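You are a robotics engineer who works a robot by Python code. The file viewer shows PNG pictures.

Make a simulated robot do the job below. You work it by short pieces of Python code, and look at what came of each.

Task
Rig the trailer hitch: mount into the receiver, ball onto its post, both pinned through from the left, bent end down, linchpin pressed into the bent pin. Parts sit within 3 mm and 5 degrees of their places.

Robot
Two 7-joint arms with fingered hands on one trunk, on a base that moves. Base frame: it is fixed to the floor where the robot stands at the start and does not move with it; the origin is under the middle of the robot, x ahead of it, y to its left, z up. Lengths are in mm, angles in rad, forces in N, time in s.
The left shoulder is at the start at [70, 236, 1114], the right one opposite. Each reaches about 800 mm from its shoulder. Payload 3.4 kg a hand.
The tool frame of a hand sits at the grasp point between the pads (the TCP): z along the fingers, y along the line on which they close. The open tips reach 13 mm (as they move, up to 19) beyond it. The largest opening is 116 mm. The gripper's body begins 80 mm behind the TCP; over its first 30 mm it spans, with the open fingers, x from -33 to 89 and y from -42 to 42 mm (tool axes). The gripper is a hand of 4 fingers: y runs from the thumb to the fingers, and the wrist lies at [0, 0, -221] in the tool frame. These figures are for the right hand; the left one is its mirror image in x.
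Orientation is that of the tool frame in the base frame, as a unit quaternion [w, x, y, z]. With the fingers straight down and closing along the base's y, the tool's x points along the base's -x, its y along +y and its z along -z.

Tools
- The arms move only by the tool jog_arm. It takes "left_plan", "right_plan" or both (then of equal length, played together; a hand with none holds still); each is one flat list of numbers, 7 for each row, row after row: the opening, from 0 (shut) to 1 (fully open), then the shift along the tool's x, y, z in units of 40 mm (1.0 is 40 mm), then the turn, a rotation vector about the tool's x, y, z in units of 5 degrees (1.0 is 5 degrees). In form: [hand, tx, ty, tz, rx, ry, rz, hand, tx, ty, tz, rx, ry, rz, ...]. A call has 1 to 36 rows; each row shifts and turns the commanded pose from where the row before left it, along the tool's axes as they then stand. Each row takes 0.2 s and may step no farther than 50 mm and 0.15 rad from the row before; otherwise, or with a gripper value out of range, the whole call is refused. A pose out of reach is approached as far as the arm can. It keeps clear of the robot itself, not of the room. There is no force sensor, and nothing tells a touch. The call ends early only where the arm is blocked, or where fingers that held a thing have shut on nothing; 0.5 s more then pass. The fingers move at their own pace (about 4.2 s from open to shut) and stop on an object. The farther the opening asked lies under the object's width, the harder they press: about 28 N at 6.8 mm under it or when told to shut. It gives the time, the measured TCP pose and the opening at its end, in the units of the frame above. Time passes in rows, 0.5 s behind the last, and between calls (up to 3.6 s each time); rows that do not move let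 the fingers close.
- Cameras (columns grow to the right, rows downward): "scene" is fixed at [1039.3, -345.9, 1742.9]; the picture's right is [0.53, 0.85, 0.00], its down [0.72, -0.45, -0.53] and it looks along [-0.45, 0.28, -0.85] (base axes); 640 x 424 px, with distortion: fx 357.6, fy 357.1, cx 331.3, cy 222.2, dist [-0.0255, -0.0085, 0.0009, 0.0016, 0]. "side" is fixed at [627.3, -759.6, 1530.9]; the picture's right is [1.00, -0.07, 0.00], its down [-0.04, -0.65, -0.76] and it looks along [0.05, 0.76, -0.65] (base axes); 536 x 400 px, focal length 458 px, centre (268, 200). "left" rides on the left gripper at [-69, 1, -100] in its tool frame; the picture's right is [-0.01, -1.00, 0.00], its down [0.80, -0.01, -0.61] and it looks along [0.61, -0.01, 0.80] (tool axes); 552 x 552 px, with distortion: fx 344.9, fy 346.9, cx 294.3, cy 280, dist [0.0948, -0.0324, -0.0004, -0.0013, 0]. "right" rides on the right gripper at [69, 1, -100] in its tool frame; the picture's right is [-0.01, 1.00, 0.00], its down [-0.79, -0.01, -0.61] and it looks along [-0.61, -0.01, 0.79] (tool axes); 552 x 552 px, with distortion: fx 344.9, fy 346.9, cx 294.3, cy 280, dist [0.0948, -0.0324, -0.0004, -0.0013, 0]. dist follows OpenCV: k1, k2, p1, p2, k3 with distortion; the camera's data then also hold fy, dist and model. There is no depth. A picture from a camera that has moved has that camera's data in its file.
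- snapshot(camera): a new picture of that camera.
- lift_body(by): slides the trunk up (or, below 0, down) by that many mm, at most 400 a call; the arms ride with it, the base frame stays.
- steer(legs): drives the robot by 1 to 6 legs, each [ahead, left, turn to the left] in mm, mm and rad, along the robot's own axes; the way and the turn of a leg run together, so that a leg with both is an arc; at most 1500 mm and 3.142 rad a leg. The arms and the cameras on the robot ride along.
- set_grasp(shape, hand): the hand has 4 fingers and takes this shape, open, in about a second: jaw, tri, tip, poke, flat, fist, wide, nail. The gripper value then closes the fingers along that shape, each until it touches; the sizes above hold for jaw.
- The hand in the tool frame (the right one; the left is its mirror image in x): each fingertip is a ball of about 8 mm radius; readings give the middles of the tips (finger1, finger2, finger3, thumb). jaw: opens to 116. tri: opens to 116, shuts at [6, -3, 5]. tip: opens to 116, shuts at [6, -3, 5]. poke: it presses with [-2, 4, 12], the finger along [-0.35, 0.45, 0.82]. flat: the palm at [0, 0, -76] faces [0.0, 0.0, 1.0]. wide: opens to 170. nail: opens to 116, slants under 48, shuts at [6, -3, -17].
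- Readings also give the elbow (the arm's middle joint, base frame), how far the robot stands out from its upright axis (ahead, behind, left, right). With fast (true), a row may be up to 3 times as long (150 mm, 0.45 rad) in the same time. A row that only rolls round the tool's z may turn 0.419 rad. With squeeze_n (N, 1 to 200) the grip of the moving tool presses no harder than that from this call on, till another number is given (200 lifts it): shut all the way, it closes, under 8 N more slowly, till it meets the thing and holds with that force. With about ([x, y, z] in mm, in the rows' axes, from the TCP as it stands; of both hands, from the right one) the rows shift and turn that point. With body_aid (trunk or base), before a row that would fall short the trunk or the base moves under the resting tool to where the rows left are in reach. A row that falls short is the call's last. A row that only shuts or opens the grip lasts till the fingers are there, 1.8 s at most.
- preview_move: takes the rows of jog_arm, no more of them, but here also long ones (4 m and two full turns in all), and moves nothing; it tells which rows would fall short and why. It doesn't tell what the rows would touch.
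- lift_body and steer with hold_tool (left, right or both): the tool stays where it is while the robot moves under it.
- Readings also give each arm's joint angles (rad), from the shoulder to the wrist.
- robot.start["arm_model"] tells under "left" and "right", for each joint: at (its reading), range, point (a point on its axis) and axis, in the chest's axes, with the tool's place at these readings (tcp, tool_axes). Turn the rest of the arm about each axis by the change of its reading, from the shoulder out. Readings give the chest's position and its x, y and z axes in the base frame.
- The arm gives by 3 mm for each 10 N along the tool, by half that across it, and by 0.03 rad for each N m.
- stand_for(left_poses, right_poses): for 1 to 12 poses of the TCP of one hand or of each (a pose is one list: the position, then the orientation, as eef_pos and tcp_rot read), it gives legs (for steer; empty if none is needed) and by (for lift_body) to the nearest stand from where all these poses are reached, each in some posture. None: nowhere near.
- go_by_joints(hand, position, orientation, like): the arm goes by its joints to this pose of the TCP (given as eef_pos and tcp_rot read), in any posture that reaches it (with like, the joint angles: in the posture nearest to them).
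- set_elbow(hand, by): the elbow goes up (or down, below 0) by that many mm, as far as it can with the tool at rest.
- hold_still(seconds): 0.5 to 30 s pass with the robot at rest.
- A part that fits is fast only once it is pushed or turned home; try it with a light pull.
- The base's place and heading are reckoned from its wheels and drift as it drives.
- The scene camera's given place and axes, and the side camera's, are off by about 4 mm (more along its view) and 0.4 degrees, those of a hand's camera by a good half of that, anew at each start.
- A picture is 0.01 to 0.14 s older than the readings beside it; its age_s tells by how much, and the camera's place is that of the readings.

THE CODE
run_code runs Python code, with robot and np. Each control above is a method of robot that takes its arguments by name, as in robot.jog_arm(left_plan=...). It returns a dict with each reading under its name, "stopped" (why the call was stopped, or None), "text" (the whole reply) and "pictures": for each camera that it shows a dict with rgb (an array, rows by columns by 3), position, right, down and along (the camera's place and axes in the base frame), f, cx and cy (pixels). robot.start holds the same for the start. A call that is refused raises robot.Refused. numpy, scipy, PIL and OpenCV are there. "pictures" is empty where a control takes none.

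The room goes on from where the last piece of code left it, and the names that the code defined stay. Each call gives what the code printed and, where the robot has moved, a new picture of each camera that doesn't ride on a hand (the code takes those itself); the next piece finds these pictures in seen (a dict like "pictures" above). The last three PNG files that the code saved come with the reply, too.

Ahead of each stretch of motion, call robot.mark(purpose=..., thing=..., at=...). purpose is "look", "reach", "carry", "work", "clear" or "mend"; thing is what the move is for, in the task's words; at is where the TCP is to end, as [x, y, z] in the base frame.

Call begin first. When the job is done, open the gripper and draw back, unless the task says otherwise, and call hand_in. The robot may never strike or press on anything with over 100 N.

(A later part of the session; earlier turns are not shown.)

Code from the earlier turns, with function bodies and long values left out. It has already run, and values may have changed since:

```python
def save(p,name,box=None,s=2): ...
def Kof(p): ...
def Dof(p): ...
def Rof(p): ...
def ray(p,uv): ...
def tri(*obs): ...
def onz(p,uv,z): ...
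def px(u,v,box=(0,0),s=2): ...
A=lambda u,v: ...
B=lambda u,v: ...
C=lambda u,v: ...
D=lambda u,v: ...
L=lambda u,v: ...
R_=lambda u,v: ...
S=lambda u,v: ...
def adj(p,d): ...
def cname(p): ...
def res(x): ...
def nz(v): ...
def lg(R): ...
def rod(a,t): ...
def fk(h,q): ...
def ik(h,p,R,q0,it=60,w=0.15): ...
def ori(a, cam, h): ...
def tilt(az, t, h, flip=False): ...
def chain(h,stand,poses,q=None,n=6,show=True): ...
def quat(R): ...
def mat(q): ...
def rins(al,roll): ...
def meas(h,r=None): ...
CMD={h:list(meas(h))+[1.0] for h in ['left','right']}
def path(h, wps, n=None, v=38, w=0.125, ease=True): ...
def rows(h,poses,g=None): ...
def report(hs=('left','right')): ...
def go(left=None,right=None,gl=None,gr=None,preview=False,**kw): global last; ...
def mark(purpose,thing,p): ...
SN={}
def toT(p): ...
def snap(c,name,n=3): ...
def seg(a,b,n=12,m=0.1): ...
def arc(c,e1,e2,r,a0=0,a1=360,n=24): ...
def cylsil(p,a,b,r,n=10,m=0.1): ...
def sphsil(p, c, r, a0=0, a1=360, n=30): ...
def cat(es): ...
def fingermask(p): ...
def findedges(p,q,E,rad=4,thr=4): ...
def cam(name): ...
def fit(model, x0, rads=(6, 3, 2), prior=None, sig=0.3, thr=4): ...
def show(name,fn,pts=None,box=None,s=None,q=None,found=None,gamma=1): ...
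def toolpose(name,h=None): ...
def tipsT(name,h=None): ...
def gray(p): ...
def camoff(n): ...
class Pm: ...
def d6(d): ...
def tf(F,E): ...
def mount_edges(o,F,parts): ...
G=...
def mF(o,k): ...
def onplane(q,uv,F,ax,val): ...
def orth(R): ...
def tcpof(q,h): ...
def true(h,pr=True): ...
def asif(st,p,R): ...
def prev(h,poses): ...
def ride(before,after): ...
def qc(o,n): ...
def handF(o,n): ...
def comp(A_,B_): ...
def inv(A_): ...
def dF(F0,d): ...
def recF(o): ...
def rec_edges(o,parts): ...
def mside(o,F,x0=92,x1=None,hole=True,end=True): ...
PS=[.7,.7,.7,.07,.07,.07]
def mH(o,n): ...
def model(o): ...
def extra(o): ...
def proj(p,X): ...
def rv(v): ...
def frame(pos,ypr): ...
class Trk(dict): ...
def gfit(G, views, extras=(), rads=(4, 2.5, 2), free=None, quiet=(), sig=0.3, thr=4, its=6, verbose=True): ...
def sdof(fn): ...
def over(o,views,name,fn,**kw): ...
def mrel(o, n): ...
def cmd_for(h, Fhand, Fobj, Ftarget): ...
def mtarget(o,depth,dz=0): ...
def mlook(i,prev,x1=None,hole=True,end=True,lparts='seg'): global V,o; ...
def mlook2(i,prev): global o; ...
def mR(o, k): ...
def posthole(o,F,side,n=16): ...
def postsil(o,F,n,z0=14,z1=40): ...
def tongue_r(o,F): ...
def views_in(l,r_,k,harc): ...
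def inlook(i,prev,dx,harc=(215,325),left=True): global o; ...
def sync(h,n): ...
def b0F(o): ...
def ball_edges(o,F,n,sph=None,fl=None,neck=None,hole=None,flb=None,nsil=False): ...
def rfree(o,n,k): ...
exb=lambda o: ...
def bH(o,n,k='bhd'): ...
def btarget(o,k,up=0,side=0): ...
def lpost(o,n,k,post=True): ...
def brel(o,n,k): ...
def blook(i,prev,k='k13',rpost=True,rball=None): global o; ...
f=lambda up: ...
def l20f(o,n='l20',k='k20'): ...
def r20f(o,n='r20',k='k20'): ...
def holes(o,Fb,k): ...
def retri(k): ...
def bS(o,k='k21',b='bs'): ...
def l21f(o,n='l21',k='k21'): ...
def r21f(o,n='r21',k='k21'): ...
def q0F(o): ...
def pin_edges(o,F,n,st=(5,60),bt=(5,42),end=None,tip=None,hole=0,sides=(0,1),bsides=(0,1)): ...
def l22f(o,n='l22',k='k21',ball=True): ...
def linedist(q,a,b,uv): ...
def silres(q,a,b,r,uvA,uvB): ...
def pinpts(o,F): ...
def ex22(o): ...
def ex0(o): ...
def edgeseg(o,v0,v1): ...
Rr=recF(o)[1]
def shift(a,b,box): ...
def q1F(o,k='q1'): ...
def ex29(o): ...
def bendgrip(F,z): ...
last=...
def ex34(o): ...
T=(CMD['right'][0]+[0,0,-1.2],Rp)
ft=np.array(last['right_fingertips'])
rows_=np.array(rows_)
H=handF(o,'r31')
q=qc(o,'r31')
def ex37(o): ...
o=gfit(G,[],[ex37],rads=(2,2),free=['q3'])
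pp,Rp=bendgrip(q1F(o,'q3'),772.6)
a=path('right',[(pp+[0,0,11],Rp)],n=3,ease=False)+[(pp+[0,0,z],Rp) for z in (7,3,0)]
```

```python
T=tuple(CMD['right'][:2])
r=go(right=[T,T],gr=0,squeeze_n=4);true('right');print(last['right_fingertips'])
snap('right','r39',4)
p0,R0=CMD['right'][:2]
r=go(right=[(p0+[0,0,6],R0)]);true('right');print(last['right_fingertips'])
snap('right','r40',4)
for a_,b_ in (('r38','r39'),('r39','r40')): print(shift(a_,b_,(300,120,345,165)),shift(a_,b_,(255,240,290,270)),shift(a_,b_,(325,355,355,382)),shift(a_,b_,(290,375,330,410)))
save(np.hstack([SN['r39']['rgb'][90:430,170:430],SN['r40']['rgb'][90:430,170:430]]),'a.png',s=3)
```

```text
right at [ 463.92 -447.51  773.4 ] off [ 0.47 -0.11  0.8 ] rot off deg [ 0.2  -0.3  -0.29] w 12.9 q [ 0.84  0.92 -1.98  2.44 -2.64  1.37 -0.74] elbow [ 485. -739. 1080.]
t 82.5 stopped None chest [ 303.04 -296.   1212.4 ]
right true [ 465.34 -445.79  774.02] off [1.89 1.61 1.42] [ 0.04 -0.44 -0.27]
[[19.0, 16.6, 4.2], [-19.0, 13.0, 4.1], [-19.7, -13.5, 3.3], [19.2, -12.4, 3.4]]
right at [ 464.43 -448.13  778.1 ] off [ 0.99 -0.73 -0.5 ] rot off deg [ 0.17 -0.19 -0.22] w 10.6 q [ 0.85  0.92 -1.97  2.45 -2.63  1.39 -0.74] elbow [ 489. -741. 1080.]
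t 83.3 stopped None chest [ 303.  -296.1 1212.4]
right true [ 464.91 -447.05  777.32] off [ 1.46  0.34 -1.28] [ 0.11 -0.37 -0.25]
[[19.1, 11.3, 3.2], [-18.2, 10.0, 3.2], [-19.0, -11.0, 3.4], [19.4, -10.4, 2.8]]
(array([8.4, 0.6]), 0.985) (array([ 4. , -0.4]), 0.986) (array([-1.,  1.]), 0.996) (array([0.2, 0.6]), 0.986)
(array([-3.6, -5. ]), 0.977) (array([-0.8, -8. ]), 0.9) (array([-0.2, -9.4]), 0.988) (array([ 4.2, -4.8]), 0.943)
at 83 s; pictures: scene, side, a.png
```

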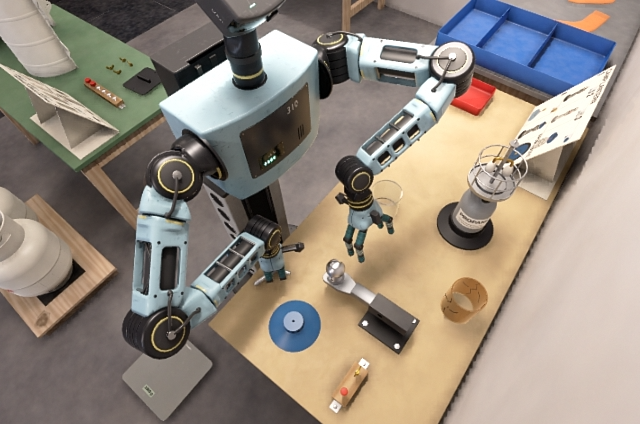

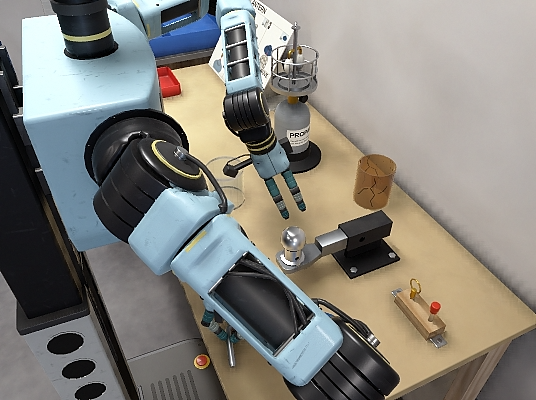

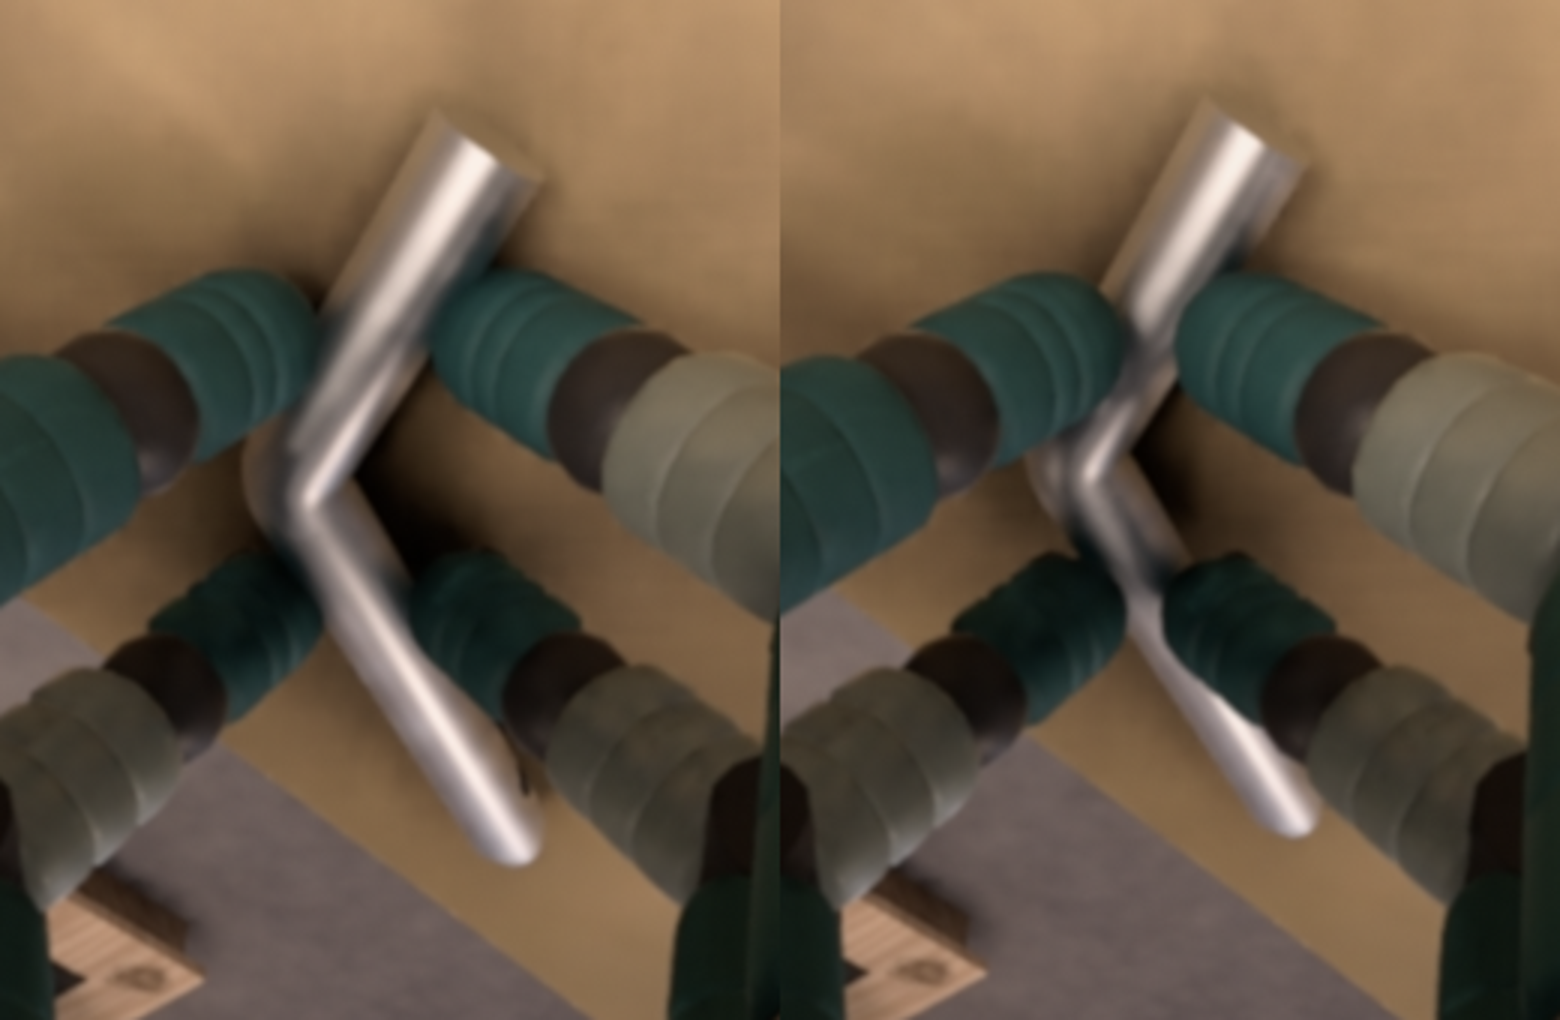

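```python
qR=np.array(last['right_joint angles'])
Re=tilt(270.5,0,'right');Ret=rv([0,-np.radians(20),0])@Re;print(Ret)
for zt_,v_ in [(1210,-447),(1290,-447),(1290,-520),(1350,-447),(1350,-520)]:
    print(zt_,v_)
    chain('right',(299,-296.3,zt_,-2.3),[('now',[464,-447,774],Rp),('edge',[418,v_,774],Re),('tilt',[417,v_,769.5],Ret),('up',[440,v_,800],Ret)],q=qR)
for du in (120,):
    chain('right',(299-du,-296.3,1212,-2.3),[('now',[464,-447,774],Rp),('edge',[418,-447,774],Re),('tilt',[417,-447,769.5],Ret),('up',[440,-447,800],Ret)],q=qR)
```

```text
[[-0.01  0.94  0.34]
 [ 1.    0.01  0.  ]
 [-0.    0.34 -0.94]]
1210 -447
right now        err 0.0 (way 0.0) margin 0.08 j4 [ 1.    0.86 -2.11  2.44 -2.59  1.33 -0.66] elbow [ 511. -732. 1092.] wrist [ 464. -447.  996.]
right edge       err 0.0 (way 0.0) margin 0.02 j4 [ 0.99  0.8  -2.27  2.5  -2.73  1.37 -1.2 ] elbow [ 515. -723. 1082.] wrist [ 418. -447.  996.]
right tilt       err 104.9 (way 104.9) margin 0.00 j3 [ 1.21  0.1  -2.57  2.48 -2.86  1.63 -0.36] elbow [ 607. -556. 1091.] wrist [ 355. -411. 1000.]
right up         err 68.6 (way 95.9) margin 0.00 j3 [ 1.29  0.24 -2.57  2.51 -2.86  1.62 -0.5 ] elbow [ 611. -595. 1114.] wrist [ 383. -425. 1005.]
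1290 -447
right now        err 0.0 (way 0.0) margin 0.18 j5 [ 0.91  0.74 -2.19  2.16 -2.68  1.15 -0.63] elbow [ 515. -708. 1144.] wrist [ 464. -447.  996.]
right edge       err 0.0 (way 0.0) margin 0.05 j5 [ 0.86  0.71 -2.28  2.2  -2.81  1.19 -1.2 ] elbow [ 510. -704. 1132.] wrist [ 418. -447.  996.]
right tilt       err 91.3 (way 91.3) margin 0.00 j3 [ 1.01  0.2  -2.57  2.17 -2.86  1.47 -0.49] elbow [ 575. -583. 1126.] wrist [ 365. -403.  998.]
right up         err 66.4 (way 87.9) margin 0.00 j3 [ 1.11  0.26 -2.57  2.29 -2.86  1.48 -0.55] elbow [ 588. -600. 1151.] wrist [ 382. -415. 1024.]
1290 -520
right now        err 0.0 (way 0.0) margin 0.18 j5 [ 0.91  0.74 -2.19  2.16 -2.68  1.15 -0.63] elbow [ 515. -708. 1144.] wrist [ 464. -447.  996.]
right edge       err 24.1 (way 24.1) margin 0.00 j5 [ 0.76  1.08 -2.18  2.25 -2.86  1.05 -1.46] elbow [ 442. -769. 1170.] wrist [ 418. -520.  996.]
right tilt       err 171.9 (way 250.3) margin 0.00 j3 [ 0.97  0.67 -2.57  2.28 -2.86  1.37 -0.73] elbow [ 526. -699. 1145.] wrist [ 374. -478. 1001.]
right up         err 206.0 (way 206.0) margin 0.00 j3 [ 1.03  0.86 -2.57  2.41 -2.86  1.35 -0.93] elbow [ 504. -738. 1173.] wrist [ 382. -497. 1032.]
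1350 -447
right now        err 0.0 (way 0.0) margin 0.15 j5 [ 0.82  0.64 -2.2   1.91 -2.71  1.01 -0.62] elbow [ 514. -685. 1179.] wrist [ 464. -447.  996.]
right edge       err 0.0 (way 0.0) margin 0.02 j5 [ 0.77  0.62 -2.28  1.96 -2.84  1.06 -1.19] elbow [ 505. -682. 1169.] wrist [ 418. -447.  996.]
right tilt       err 101.8 (way 101.8) margin 0.00 j3 [ 0.87  0.2  -2.57  1.92 -2.86  1.34 -0.5 ] elbow [ 552. -581. 1158.] wrist [ 366. -400.  997.]
right up         err 80.3 (way 98.9) margin 0.00 j3 [ 0.98  0.25 -2.57  2.05 -2.86  1.36 -0.55] elbow [ 569. -596. 1182.] wrist [ 385. -411. 1024.]
1350 -520
right now        err 0.0 (way 0.0) margin 0.15 j5 [ 0.82  0.64 -2.2   1.91 -2.71  1.01 -0.62] elbow [ 514. -685. 1179.] wrist [ 464. -447.  996.]
right edge       err 34.4 (way 34.4) margin 0.00 j5 [ 0.68  0.93 -2.18  2.01 -2.86  0.93 -1.39] elbow [ 455. -744. 1199.] wrist [ 418. -520.  996.]
right tilt       err 160.9 (way 221.5) margin 0.00 j3 [ 0.88  0.49 -2.57  2.01 -2.86  1.27 -0.58] elbow [ 533. -658. 1175.] wrist [ 376. -465.  999.]
right up         err 170.5 (way 170.5) margin 0.00 j3 [ 0.97  0.63 -2.57  2.14 -2.86  1.27 -0.72] elbow [ 531. -690. 1201.] wrist [ 389. -483. 1028.]
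right now        err 0.0 (way 0.0) margin 0.35 j4 [ 1.03  0.84 -1.82  2.16 -2.26  1.27 -1.  ] elbow [ 404. -726. 1102.] wrist [ 464. -447.  996.]
right edge       err 0.0 (way 0.0) margin 0.23 j4 [ 1.1   0.84 -2.    2.28 -2.35  1.25 -1.55] elbow [ 407. -729. 1112.] wrist [ 418. -447.  996.]
right tilt       err 19.2 (way 19.2) margin 0.00 j5 [ 1.23  0.68 -2.39  2.38 -2.86  1.33 -1.05] elbow [ 440. -699. 1118.] wrist [ 341. -447.  978.]
right up         err 0.0 (way 9.6) margin 0.07 j5 [ 1.29  0.76 -2.29  2.44 -2.79  1.34 -1.17] elbow [ 432. -716. 1135.] wrist [ 364. -447. 1008.]
at 83 s; pictures: none, as the robot has not moved
```

```python
o_=chain('right',(299-175,-289,1212,-2.3),[('now',[464,-447,774],Rp),('edge',[418,-440,774],Re),('tilt',[417,-440,769.5],Ret),('up',[440,-440,800],Ret)],q=qR)
mark('mend','bent pin',[417,-440,770])
p0,R0=CMD['right'][:2]
r=go(right=[(p0+[0,0,4],R0)],gr=0.25)
b4=last['robot x, y, heading'];keep=list(CMD['right'])
r=robot.steer(legs=[[-175,0,0]],hold_tool='right');last=r
ride(b4,last['robot x, y, heading']);CMD['right']=keep;report();true('right');print(last['robot x, y, heading'])
snap('right','r41',4);G.add('r41',np.zeros(6),PS);o['r41']=np.zeros(6)
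show('r41','a.png',pin_edges(o,q1F(o,'q3'),'r41',end=(0,340),tip=(0,300),hole=1)[0],q=qc(o,'r41'),box=(130,70,470,430),s=3,gamma=.8)
```

```text
right now        err 0.0 (way 0.0) margin 0.52 j4 [ 1.08  0.8  -1.77  1.99 -2.13  1.24 -1.16] elbow [ 362. -711. 1108.] wrist [ 464. -447.  996.]
right edge       err 0.0 (way 0.0) margin 0.38 j4 [ 1.14  0.81 -1.92  2.13 -2.21  1.22 -1.69] elbow [ 363. -714. 1117.] wrist [ 418. -440.  996.]
right tilt       err 0.0 (way 0.0) margin 0.09 j5 [ 1.22  0.75 -2.22  2.28 -2.78  1.24 -1.25] elbow [ 374. -706. 1123.] wrist [ 341. -440.  978.]
right up         err 0.0 (way 0.0) margin 0.20 j4 [ 1.33  0.78 -2.19  2.32 -2.65  1.23 -1.31] elbow [ 380. -711. 1147.] wrist [ 364. -440. 1008.]
right at [ 464.56 -448.07  782.1 ] off [ 1.11 -0.68 -0.5 ] rot off deg [ 0.2  -0.3  -0.22] w 26.9 q [ 0.85  0.93 -1.97  2.46 -2.62  1.39 -0.74] elbow [ 485. -742. 1082.]
t 84.2 stopped None chest [ 303.1  -296.13 1212.3 ]
left at [ 488.97 -261.05  911.1 ] off [ 5.52 -1.81  1.88] rot off deg [-0.14 -0.03 -0.01] w 99.9 q [ 1.77  0.41 -2.06  2.27 -2.07  1.23 -2.83] elbow [ 467.   20. 1252.]
right at [ 468.64 -449.73  782.5 ] off [ 5.19 -2.33 -0.1 ] rot off deg [ 0.14 -0.08 -0.03] w 28.6 q [ 1.09  0.82 -1.75  2.03 -2.13  1.26 -1.15] elbow [ 363. -717. 1110.]
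t 88.4 stopped None chest [ 132.23 -290.59 1212.  ]
right true [ 470.49 -446.8   782.87] off [7.04 0.6  0.27] [ 0.13 -0.14 -0.07]
[220.0, -224.9, 0.319]
a.png r41 box (130, 70, 470, 430) s 3
at 88 s; pictures: scene, side, a.png
```

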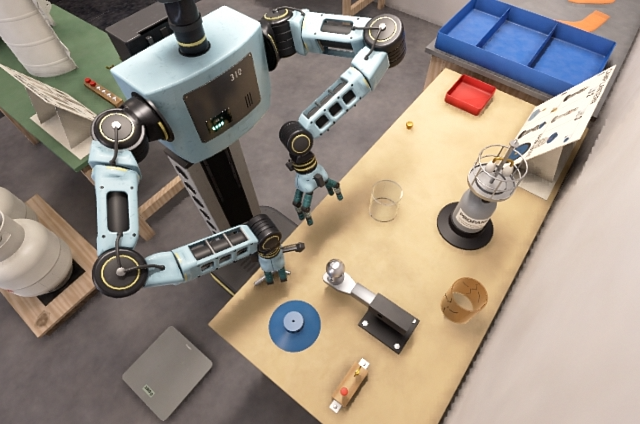

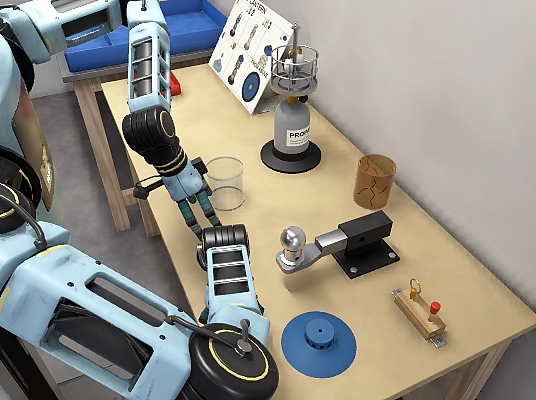

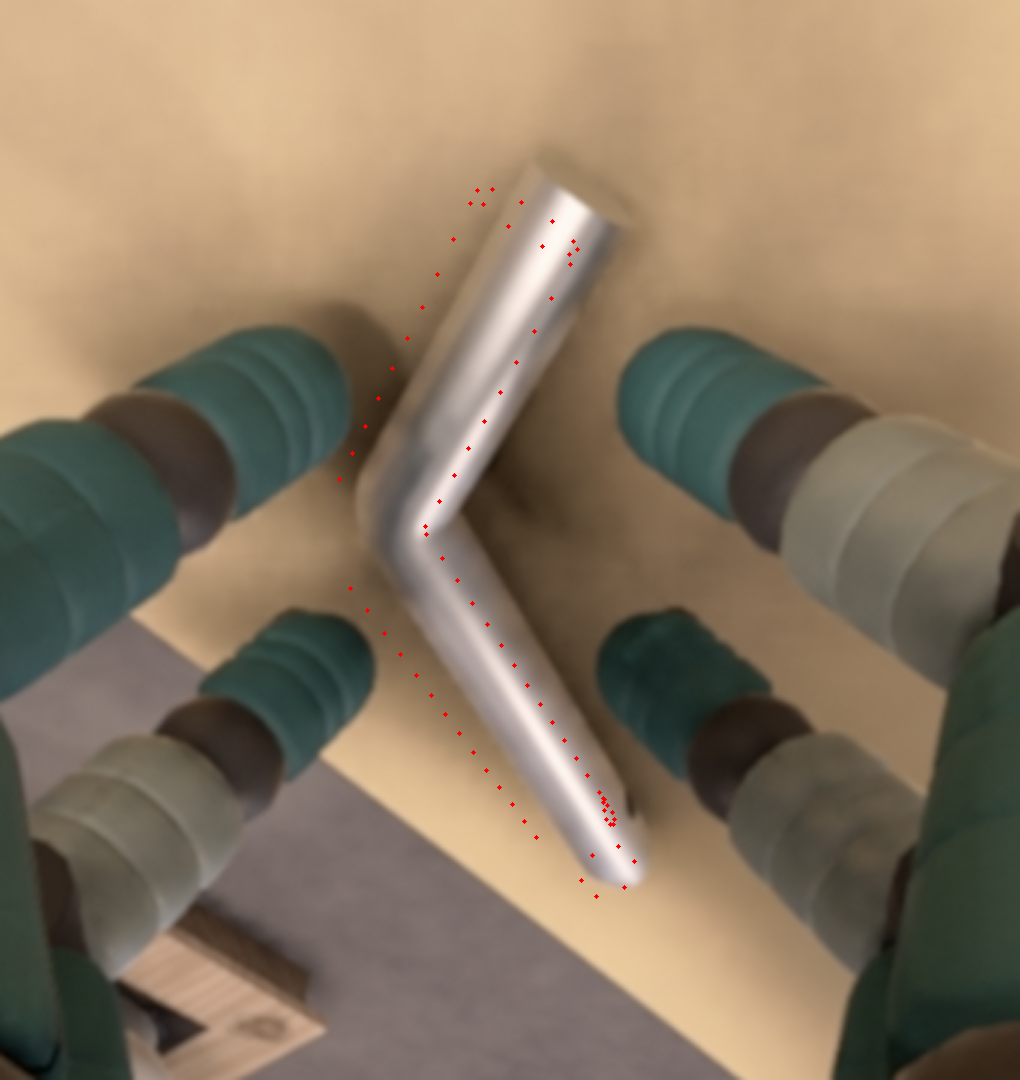

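```python
import inspect
print({k:np.round(v,2) for k,v in o.items() if k not in SN})
snap('right','r42',4);snap('left','l30',3);snap('scene','s_30',2);snap('side','d_30',2)
show('r42','a.png',s=2);show('s_30','b.png',s=2);show('d_30','c.png',s=2)
```

```text
{'zt': np.float64(759.53), 'w': np.float64(31.32), 'L': np.float64(155.31), 't': np.float64(12.46), 'W': np.float64(52.76), 'a': np.float64(60.53), 'Lt': np.float64(89.55), 'hp': np.float64(50.14), 'rt': np.float64(9.1), 'm0': array([626.16, 168.41,  96.43]), 'm1': array([608.25, 226.72,  96.78]), 'cl': array([ 3.06,  1.81,  1.85, -0.01,  0.04,  0.17]), 'cs': array([ 1.75, -0.19, 11.88, -0.47,  0.1 , -0.32]), 'cd': array([ 0.7 ,  0.87,  4.37, -0.16,  0.08, -0.19]), 'bh': array([527.67, 184.38, 774.36]), 'cr': array([ 0.39,  1.16,  1.97,  0.15,  0.34, -0.1 ]), 'rec': array([ 746.7 , -374.34,  833.13,    0.46]), 'ro': np.float64(41.94), 'RL': np.float64(109.76), 'hx': np.float64(34.89), 'hr': np.float64(6.36), 'pt': np.float64(1.5), 'px0': np.float64(-5.43), 'px1': np.float64(126.52), 'pw': np.float64(55.07), 'mx': np.float64(94.72), 'mr': np.float64(6.59), 'mh': array([-1.01, -0.51,  0.02,  0.56,  1.08,  1.18]), 'odo': array([-1.52,  2.21, -0.14]), 'pr': np.float64(11.24), 'ph': np.float64(28.6), 'phr': np.float64(4.03), 'k11': array([-3.81,  0.68, -0.07,  0.18, -0.12, -0.31]), 'k12': array([ 0.31,  0.39, -0.23,  0.34,  0.04, -0.22]), 'k13': array([ 0.06, -0.04, -0.22,  0.49, -0.45,  0.36]), 'bR': np.float64(25.2), 'bz': np.float64(53.69), 'fR': np.float64(23.94), 'ft': np.float64(3.77), 'nR': np.float64(18.05), 'nz': np.float64(6.33), 'bhz': np.float64(15.1), 'bhr': np.float64(4.26), 'b0': array([512.2 , 192.76, -27.84]), 'bhd': array([ 0.26,  0.09, -0.17, -0.13,  0.11, -0.15]), 'k19': array([ 0.03, -0.04, -0.2 ,  0.5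 , -0.46,  0.32]), 'k20': array([ 0.25,  0.34, -0.14,  0.91, -0.42, -1.38]), 'bhd2': array([ 0.1 ,  0.11, -0.05, -0.04,  0.04,  0.13]), 'k21': array([-0.26,  0.12, -0.21,  0.69, -0.47, -0.25]), 'bs': array([1.01, 0.04, 1.04, 0.48]), 'qr': np.float64(6.19), 'qs': np.float64(75.73), 'qb': np.float64(43.45), 'qa': np.float64(55.74), 'qh': np.float64(62.75), 'qhr': np.float64(2.2), 'q0': array([ 456.59, -438.15,  -96.16]), 'e0': np.float64(403.0), 'q1': array([ 455.93, -437.09,  -95.69]), 'q2': array([ 457.37, -439.23,  -95.8 ]), 'q3': array([ 455.76, -440.93, -102.18])}
a.png r42 box (0, 0, 552, 552) s 2
b.png s_30 box (0, 0, 640, 424) s 2
c.png d_30 box (0, 0, 536, 400) s 2
at 88 s; pictures: a.png, b.png, c.png
```

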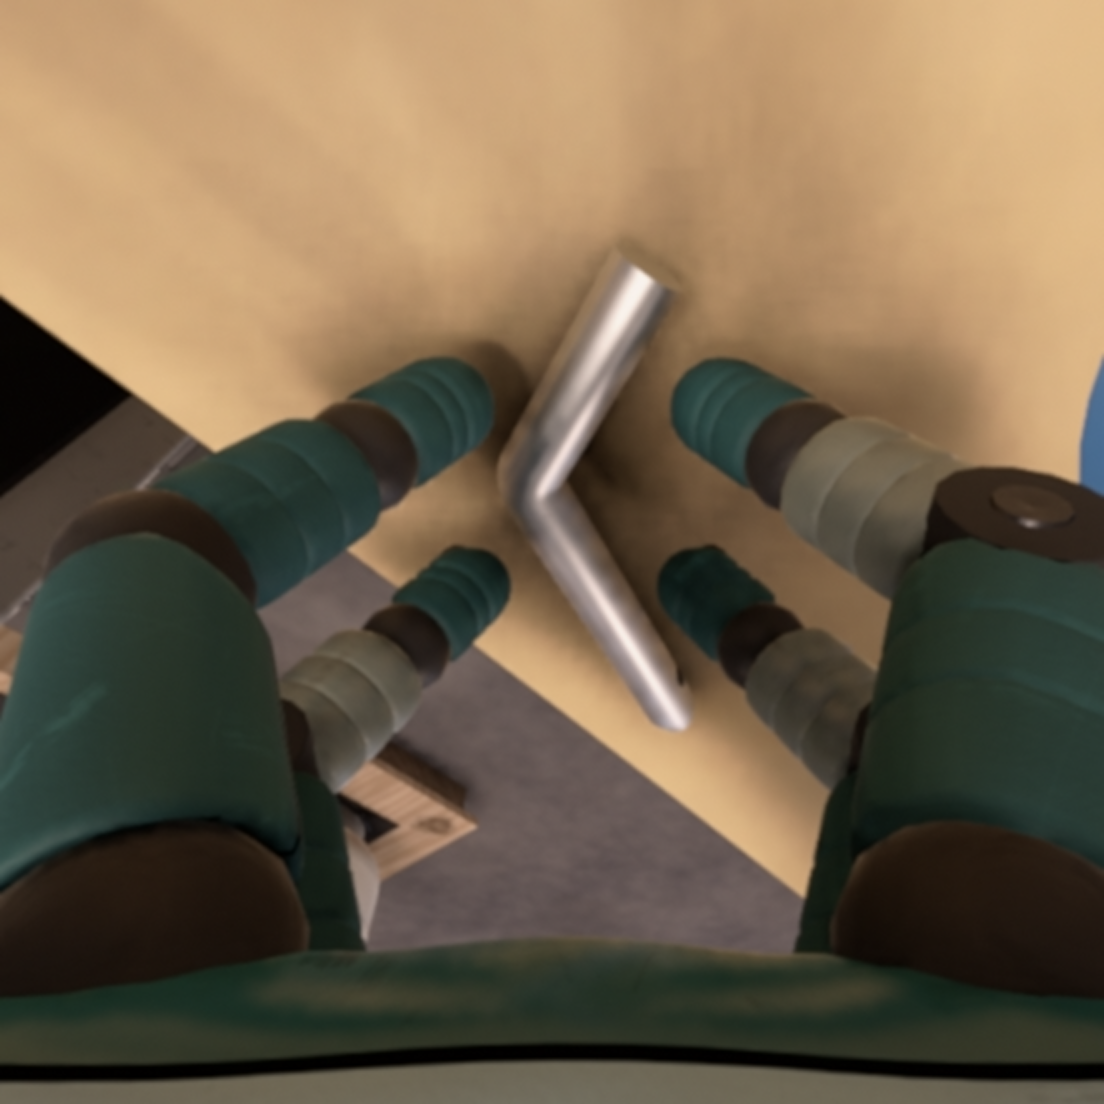

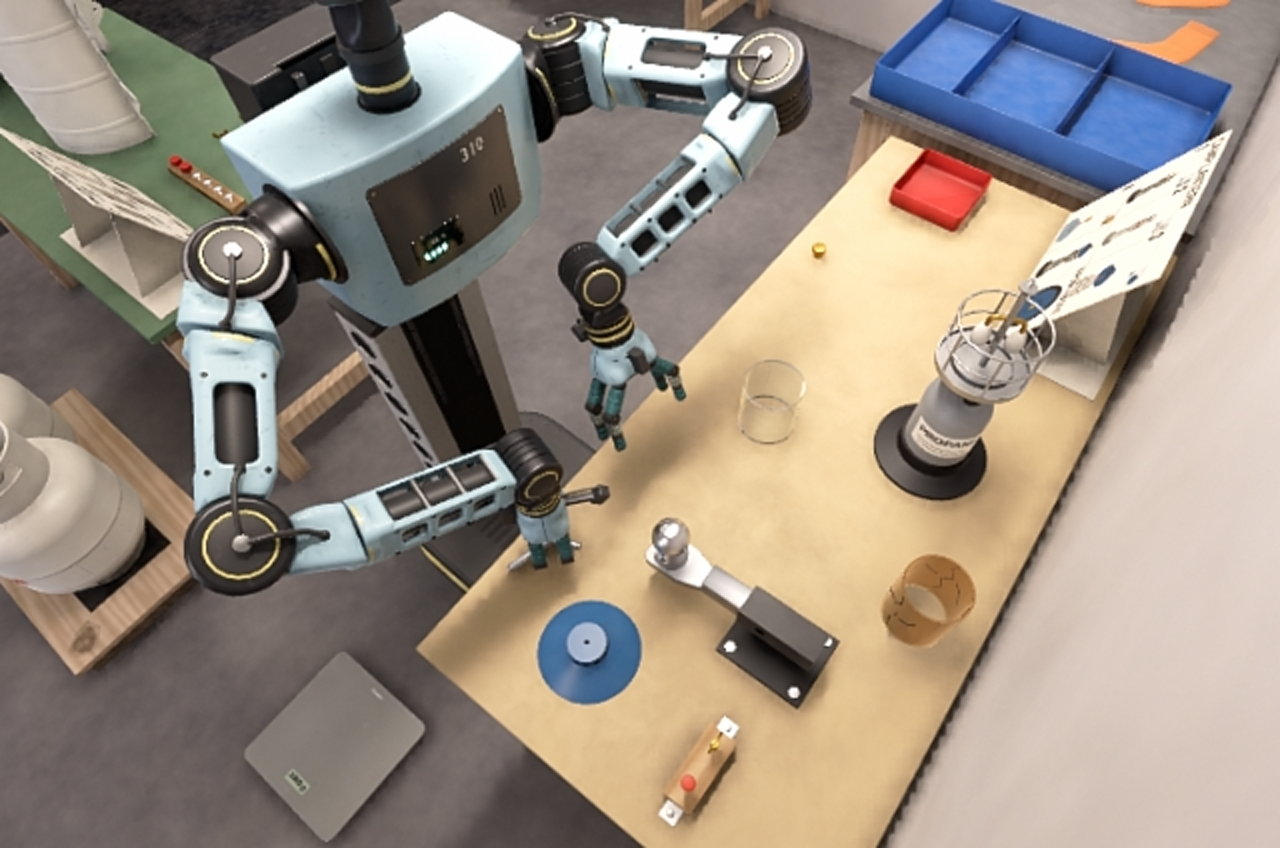

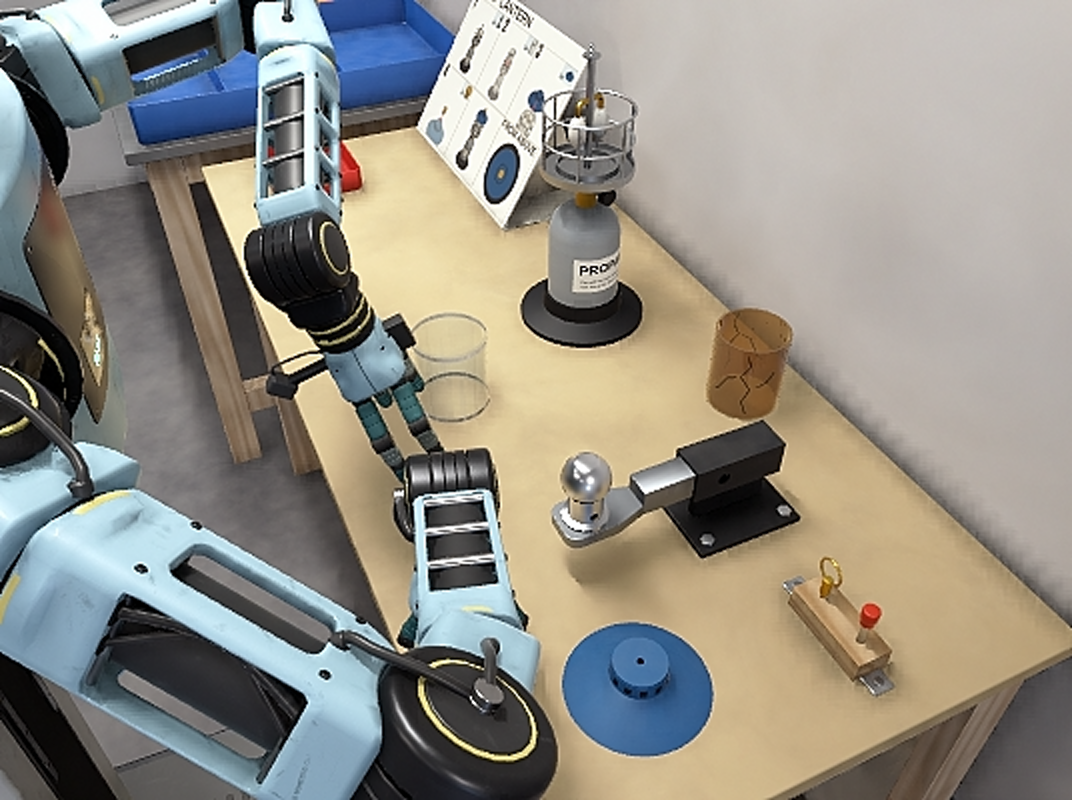

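```python
from scipy.optimize import least_squares
q=qc(o,'r42');sync('right','r42');sync('left','l30');print(CMD['right'][0],np.degrees(lg(CMD['right'][1]@Rp.T)),CMD['left'][0])
P=lambda u,v:px(u,v,(130,70),3)
def res(x):
    F=frame([x[0],x[1],o['zt']+o['qr']+x[3]],[x[2],0,0]);p=pinpts(o,F)
    return np.r_[silres(q,p['bend'],p['end'],o['qr'],[P(533,165),P(362,485)],[P(627,225),P(458,512)]),
      silres(q,p['bend'],p['tip'],o['qr'],[P(460,518),P(625,790)],[P(380,565),P(595,868)]),(proj(q,p['end'][None])[0]-P(580,190))*.5,x[3]/1.5]
s=least_squares(res,[460,-441,-102,0]);print(s.x,s.fun.round(1))
F4=frame([s.x[0],s.x[1],o['zt']+o['qr']+s.x[3]],[s.x[2],0,0])
E=np.array([onz(q,px(*a),o['zt']) for a in [(0,296),(130,392),(350,553),(478,648),(640,772),(800,895)]]);print(E)
print(pinpts(o,F4));print(bendgrip(F4,773.7)[0],np.degrees(lg(bendgrip(F4,773.7)[1]@Rp.T)))
print(Re,Ret)
show('r42','a.png',np.vstack([pin_edges(o,F4,'r42',end=(0,360),tip=(0,360),hole=1)[0],E]),box=(130,70,430,450),s=3)
```

```text
[ 470.49 -446.8   782.87] [ 0.13 -0.14 -0.07] [ 486.39 -258.7   910.31]
[ 461.09 -441.85 -103.21   -0.42] [ 1.5  0.  -0.9 -0.3  0.8  1.1  0.4 -1.6 -0.2  1.  -0.3]
[[ 416.08 -363.17  759.53]
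 [ 416.1  -384.48  759.53]
 [ 416.57 -432.15  759.53]
 [ 417.   -470.08  759.53]
 [ 417.31 -534.08  759.53]
 [ 418.29 -620.14  759.53]]
{'bend': array([ 461.09, -441.85,  765.29]), 'tip': array([ 443.79, -515.57,  765.29]), 'end': array([ 501.65, -426.24,  765.29]), 'hin': array([ 452.59, -504.31,  765.29]), 'hout': array([ 440.91, -501.56,  765.29])}
[ 468.67 -448.45  773.7 ] [ 0.    0.   -1.03]
[[-0.01  1.    0.  ]
 [ 1.    0.01 -0.  ]
 [ 0.    0.   -1.  ]] [[-0.01  0.94  0.34]
 [ 1.    0.01  0.  ]
 [-0.    0.34 -0.94]]
a.png r42 box (130, 70, 430, 450) s 3
at 88 s; pictures: a.png
```

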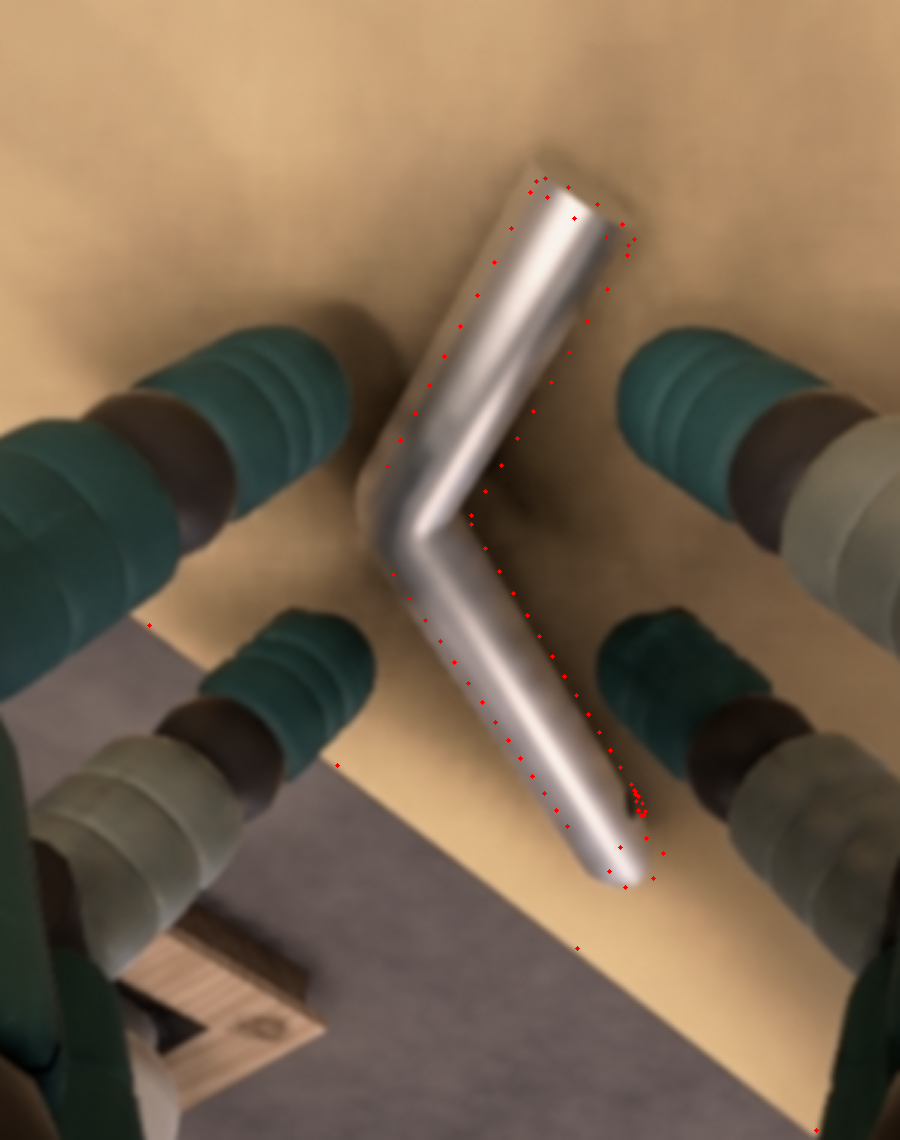

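```python
pg,Rg=bendgrip(F4,774.2)
mark('mend','bent pin',[421,-440,774.2])
ps=path('right',[(pg,Rg)],n=3)
go(right=ps+[ps[-1]]*2,gr=[0.22,0.19,0.17,0,0],squeeze_n=4)
true('right');snap('right','r43',2);print(handF(o,'r43')[0]);show('r43','a.png',box=(130,70,430,450),s=3)
```

```text
right at [ 465.18 -450.12  773.2 ] off [-3.49 -1.67 -1.  ] rot off deg [ 0.25 -0.06  0.24] w 14.7 q [ 1.07  0.82 -1.76  2.01 -2.15  1.24 -1.14] elbow [ 361. -717. 1108.]
t 90.6 stopped None chest [ 132.04 -290.52 1212.  ]
right true [ 466.9  -448.3   773.48] off [-1.76  0.15 -0.72] [ 0.23 -0.15  0.11]
[ 466.9  -448.3   773.48]
a.png r43 box (130, 70, 430, 450) s 3
at 91 s; pictures: scene, side, a.png
```

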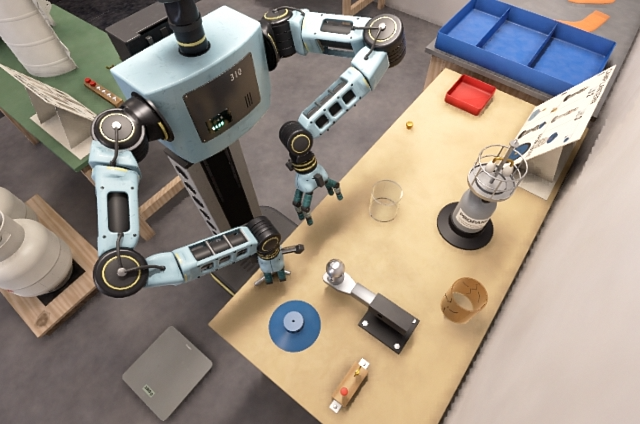

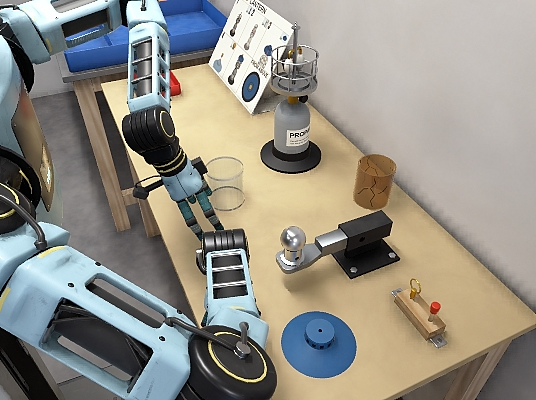

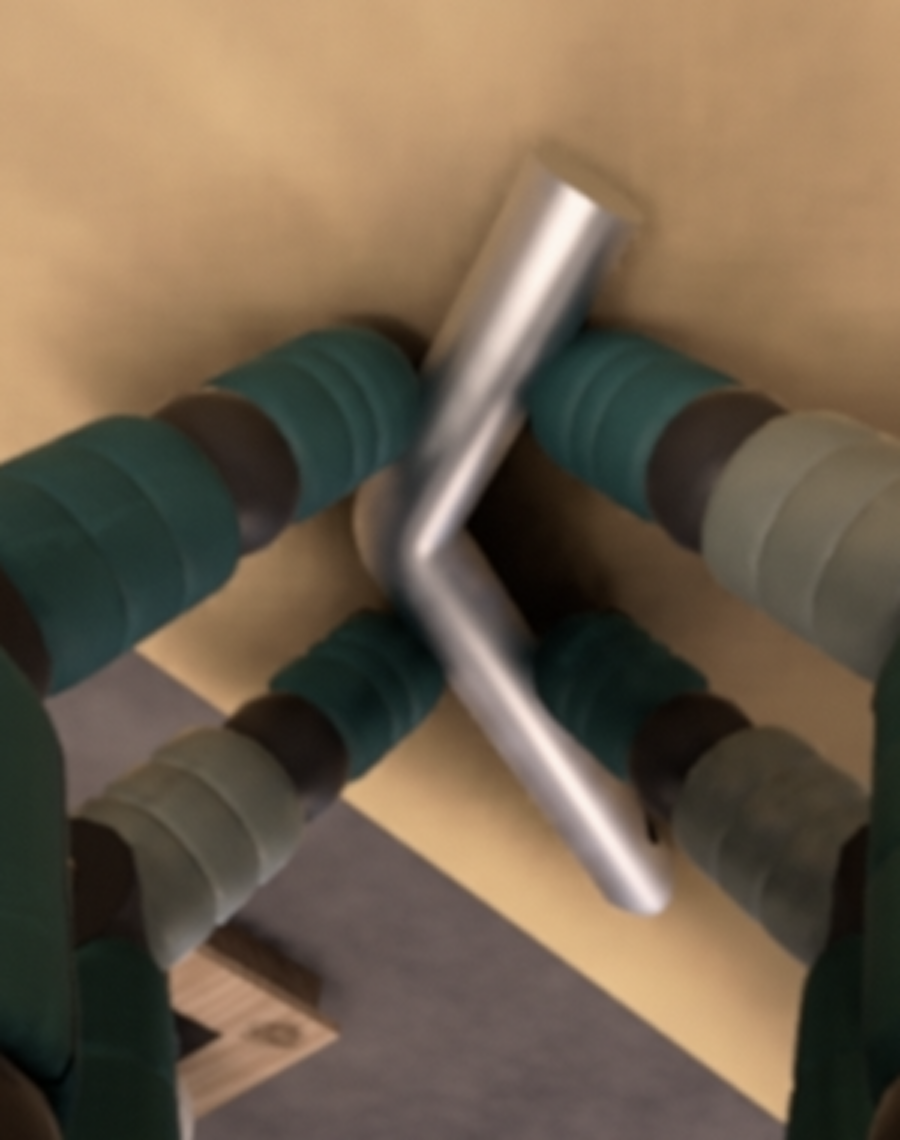

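```python
ps=path('right',[([423.5,-441,774.3],Re)],n=10)
go(right=ps,gr=0,preview=True)
go(right=ps,gr=0)
true('right');snap('right','r44',3);show('r44','a.png',box=(130,70,430,450),s=3)
```

```text
10 rows: every row is in reach
right fingertips at the last pose, as now bent (base frame): [[556.0, -242.0, 769.0], [571.0, -277.0, 769.0], [546.0, -287.0, 769.0], [530.0, -252.0, 769.0]]
right at [ 420.64 -442.62  773.  ] off [-2.86 -1.62 -1.3 ] rot off deg [ 0.09  0.07 -0.2 ] w 14.7 q [ 1.12  0.83 -1.9   2.15 -2.22  1.22 -1.69] elbow [ 364. -718. 1115.]
t 93.2 stopped None chest [ 132.   -290.62 1212.  ]
right true [ 420.25 -441.12  774.26] off [-3.25 -0.12 -0.04] [ 0.12 -0.02 -0.16]
a.png r44 box (130, 70, 430, 450) s 3
at 93 s; pictures: scene, side, a.png
```

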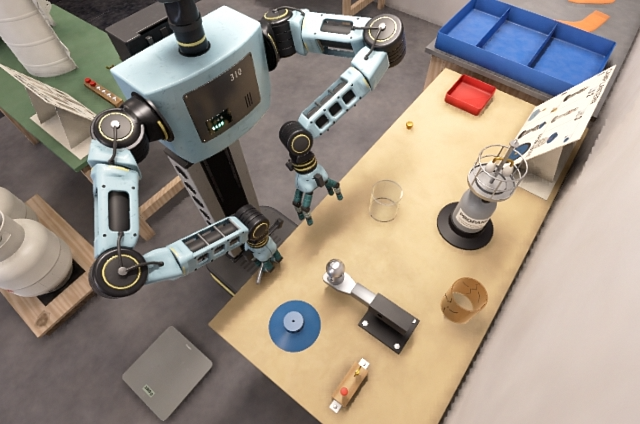

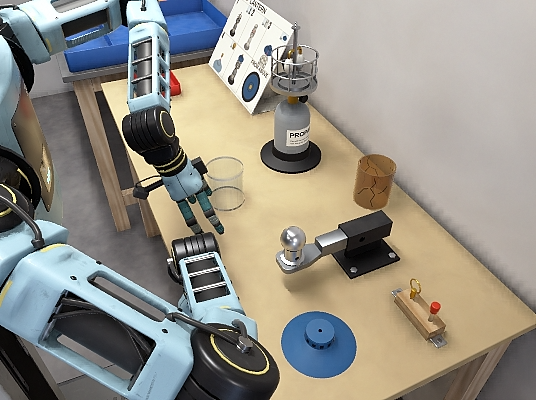

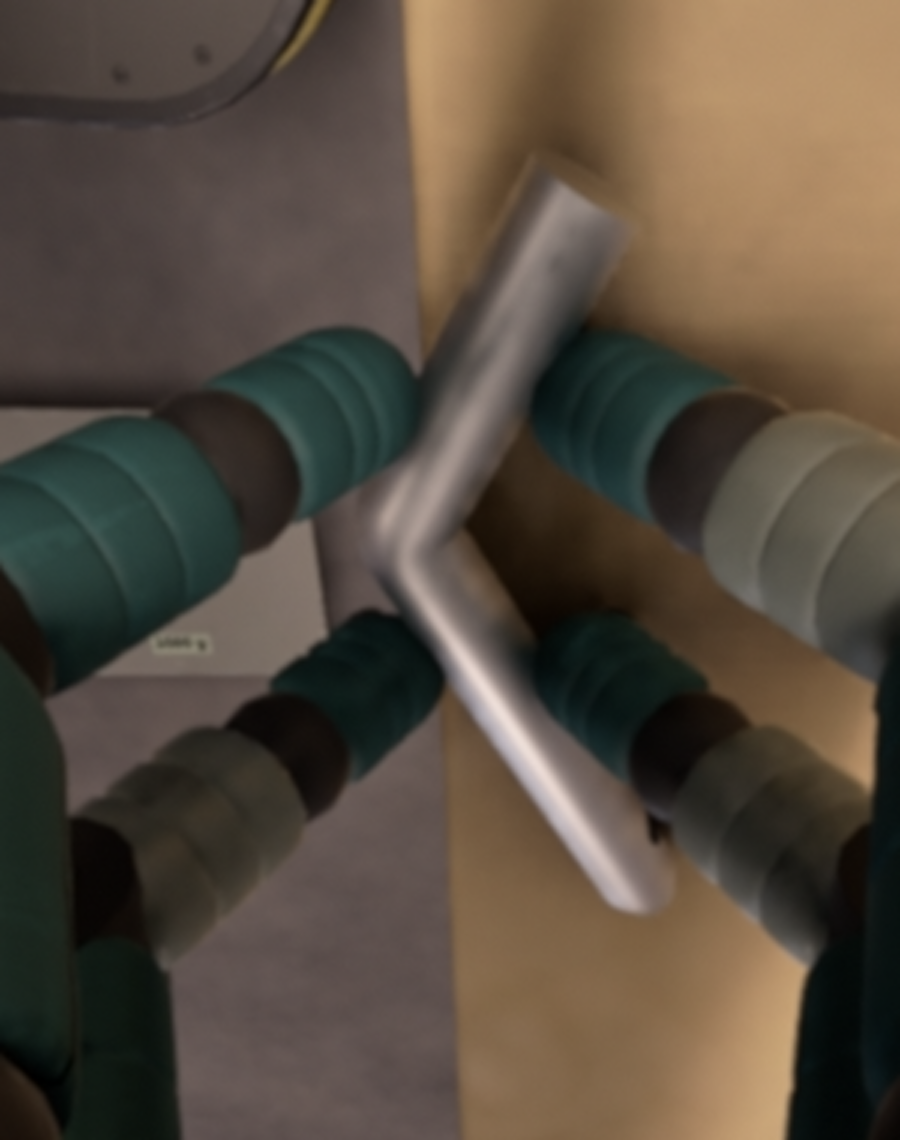

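```python
q=qc(o,'r44')
E=np.array([onz(q,P(*a),o['zt']) for a in [(405,0),(412,180),(420,350),(442,700),(451,900),(461,1135)]]);print(E)
def res(x):
    F=frame([x[0],x[1],o['zt']+o['qr']+x[3]],[x[2],0,0]);p=pinpts(o,F)
    return np.r_[silres(q,p['bend'],p['end'],o['qr'],[P(532,155),P(428,362)],[P(636,222),P(578,330),P(467,522)]),
      silres(q,p['bend'],p['tip'],o['qr'],[P(470,532),P(530,635),P(640,805)],[P(375,570),P(445,675),P(607,898)]),(proj(q,p['end'][None])[0]-P(586,188))*.5,x[3]/1.5]
s=least_squares(res,[410,-441,-62,0]);print(s.x,s.fun.round(1))
F5=frame([s.x[0],s.x[1],o['zt']+o['qr']+s.x[3]],[s.x[2],0,0]);print(pinpts(o,F5),bendgrip(F5,774)[0])
print({k:v for k,v in last.items() if 'finger' in k or 'tip' in k})
show('r44','a.png',np.vstack([pin_edges(o,F5,'r44',end=(0,360),tip=(0,360),hole=1)[0],E]),box=(130,70,430,450),s=3,q=q)
```

```text
[[ 413.35 -387.88  759.53]
 [ 413.21 -403.06  759.53]
 [ 413.22 -420.8   759.53]
 [ 414.22 -473.02  759.53]
 [ 414.57 -517.47  759.53]
 [ 415.15 -592.83  759.53]]
[ 410.59 -440.79  -61.89   -0.99] [ 0.3 -0.  -1.1  0.2  0.6 -0.9  0.7  0.2 -0.9  0.6  0.1  0.2 -0.3 -0.7]
{'bend': array([ 410.59, -440.79,  764.73]), 'tip': array([ 446.27, -507.58,  764.73]), 'end': array([ 430.74, -402.29,  764.73]), 'hin': array([ 445.45, -493.3 ,  764.73]), 'hout': array([ 434.86, -498.96,  764.73])} [ 420.64 -440.75  774.  ]
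{'left_fingertips': [[-19.1, 58.0, 4.6], [18.9, 57.4, 5.1], [18.6, -57.8, 4.9], [-19.2, -58.1, 4.9]], 'right_fingertips': [[19.7, 13.0, 3.3], [-18.8, 13.8, 3.6], [-19.5, -13.0, 3.6], [19.0, -15.6, 3.7]]}
a.png r44 box (130, 70, 430, 450) s 3
at 93 s; pictures: a.png
```

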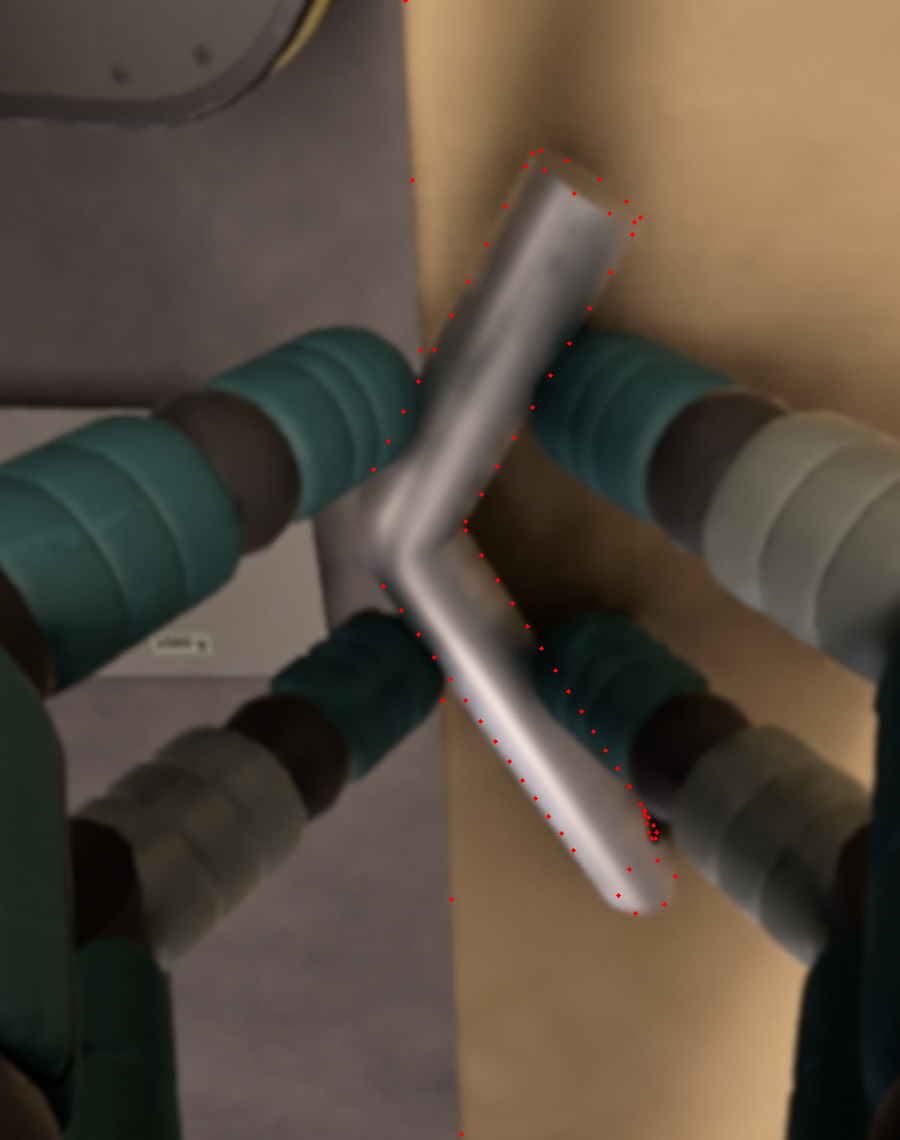

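```python
off=CMD['right'][0]-handF(o,'r44')[0]
p1=CMD['right'][0]+[-4.2,0,0]
S=np.array([416.4,-440.75,765.2])+off
ps=[(CMD['right'][0]+[-2.5,0,0],Re),(p1,Re),(p1,Re),(p1,Re)];g=[0,0,0,0.225]
w=lg(Ret@Re.T)
for f in [0.1,0.3,0.5,0.7,0.9,1.0]:
    R=rv(w*f)@Re;zs=9.1+(5.2-9.1)*f;ps.append((S-zs*R[:,2],R));g.append(0.225)
r=go(right=ps,gr=g,preview=True)
if 'every row' in r['text']:
    mark('mend','bent pin',ps[-1][0]-off);go(right=ps,gr=g)
    true('right');snap('right','r45',3);show('r45','a.png',box=(130,70,430,450),s=3);print(last['right_fingertips'])
```

```text
10 rows: every row is in reach
right fingertips at the last pose, as now bent (base frame): [[551.0, -244.0, 770.0], [566.0, -279.0, 770.0], [542.0, -288.0, 761.0], [527.0, -253.0, 760.0]]
right at [ 415.59 -441.56  768.  ] off [-2.28 -0.92 -2.13] rot off deg [ 0.15 -0.13 -0.17] w 26.9 q [ 1.    0.86 -2.02  2.3  -2.85  1.3  -1.39] elbow [ 344. -725. 1094.]
t 96.4 stopped None chest [ 131.78 -290.64 1212.  ]
right true [ 416.69 -440.31  769.08] off [-1.18  0.32 -1.04] [ 0.28 -0.25 -0.27]
a.png r45 box (130, 70, 430, 450) s 3
[[19.0, 20.4, 4.0], [-18.8, 20.5, 5.5], [-18.8, -20.6, 5.7], [19.0, -21.3, 3.7]]
at 96 s; pictures: scene, side, a.png
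```

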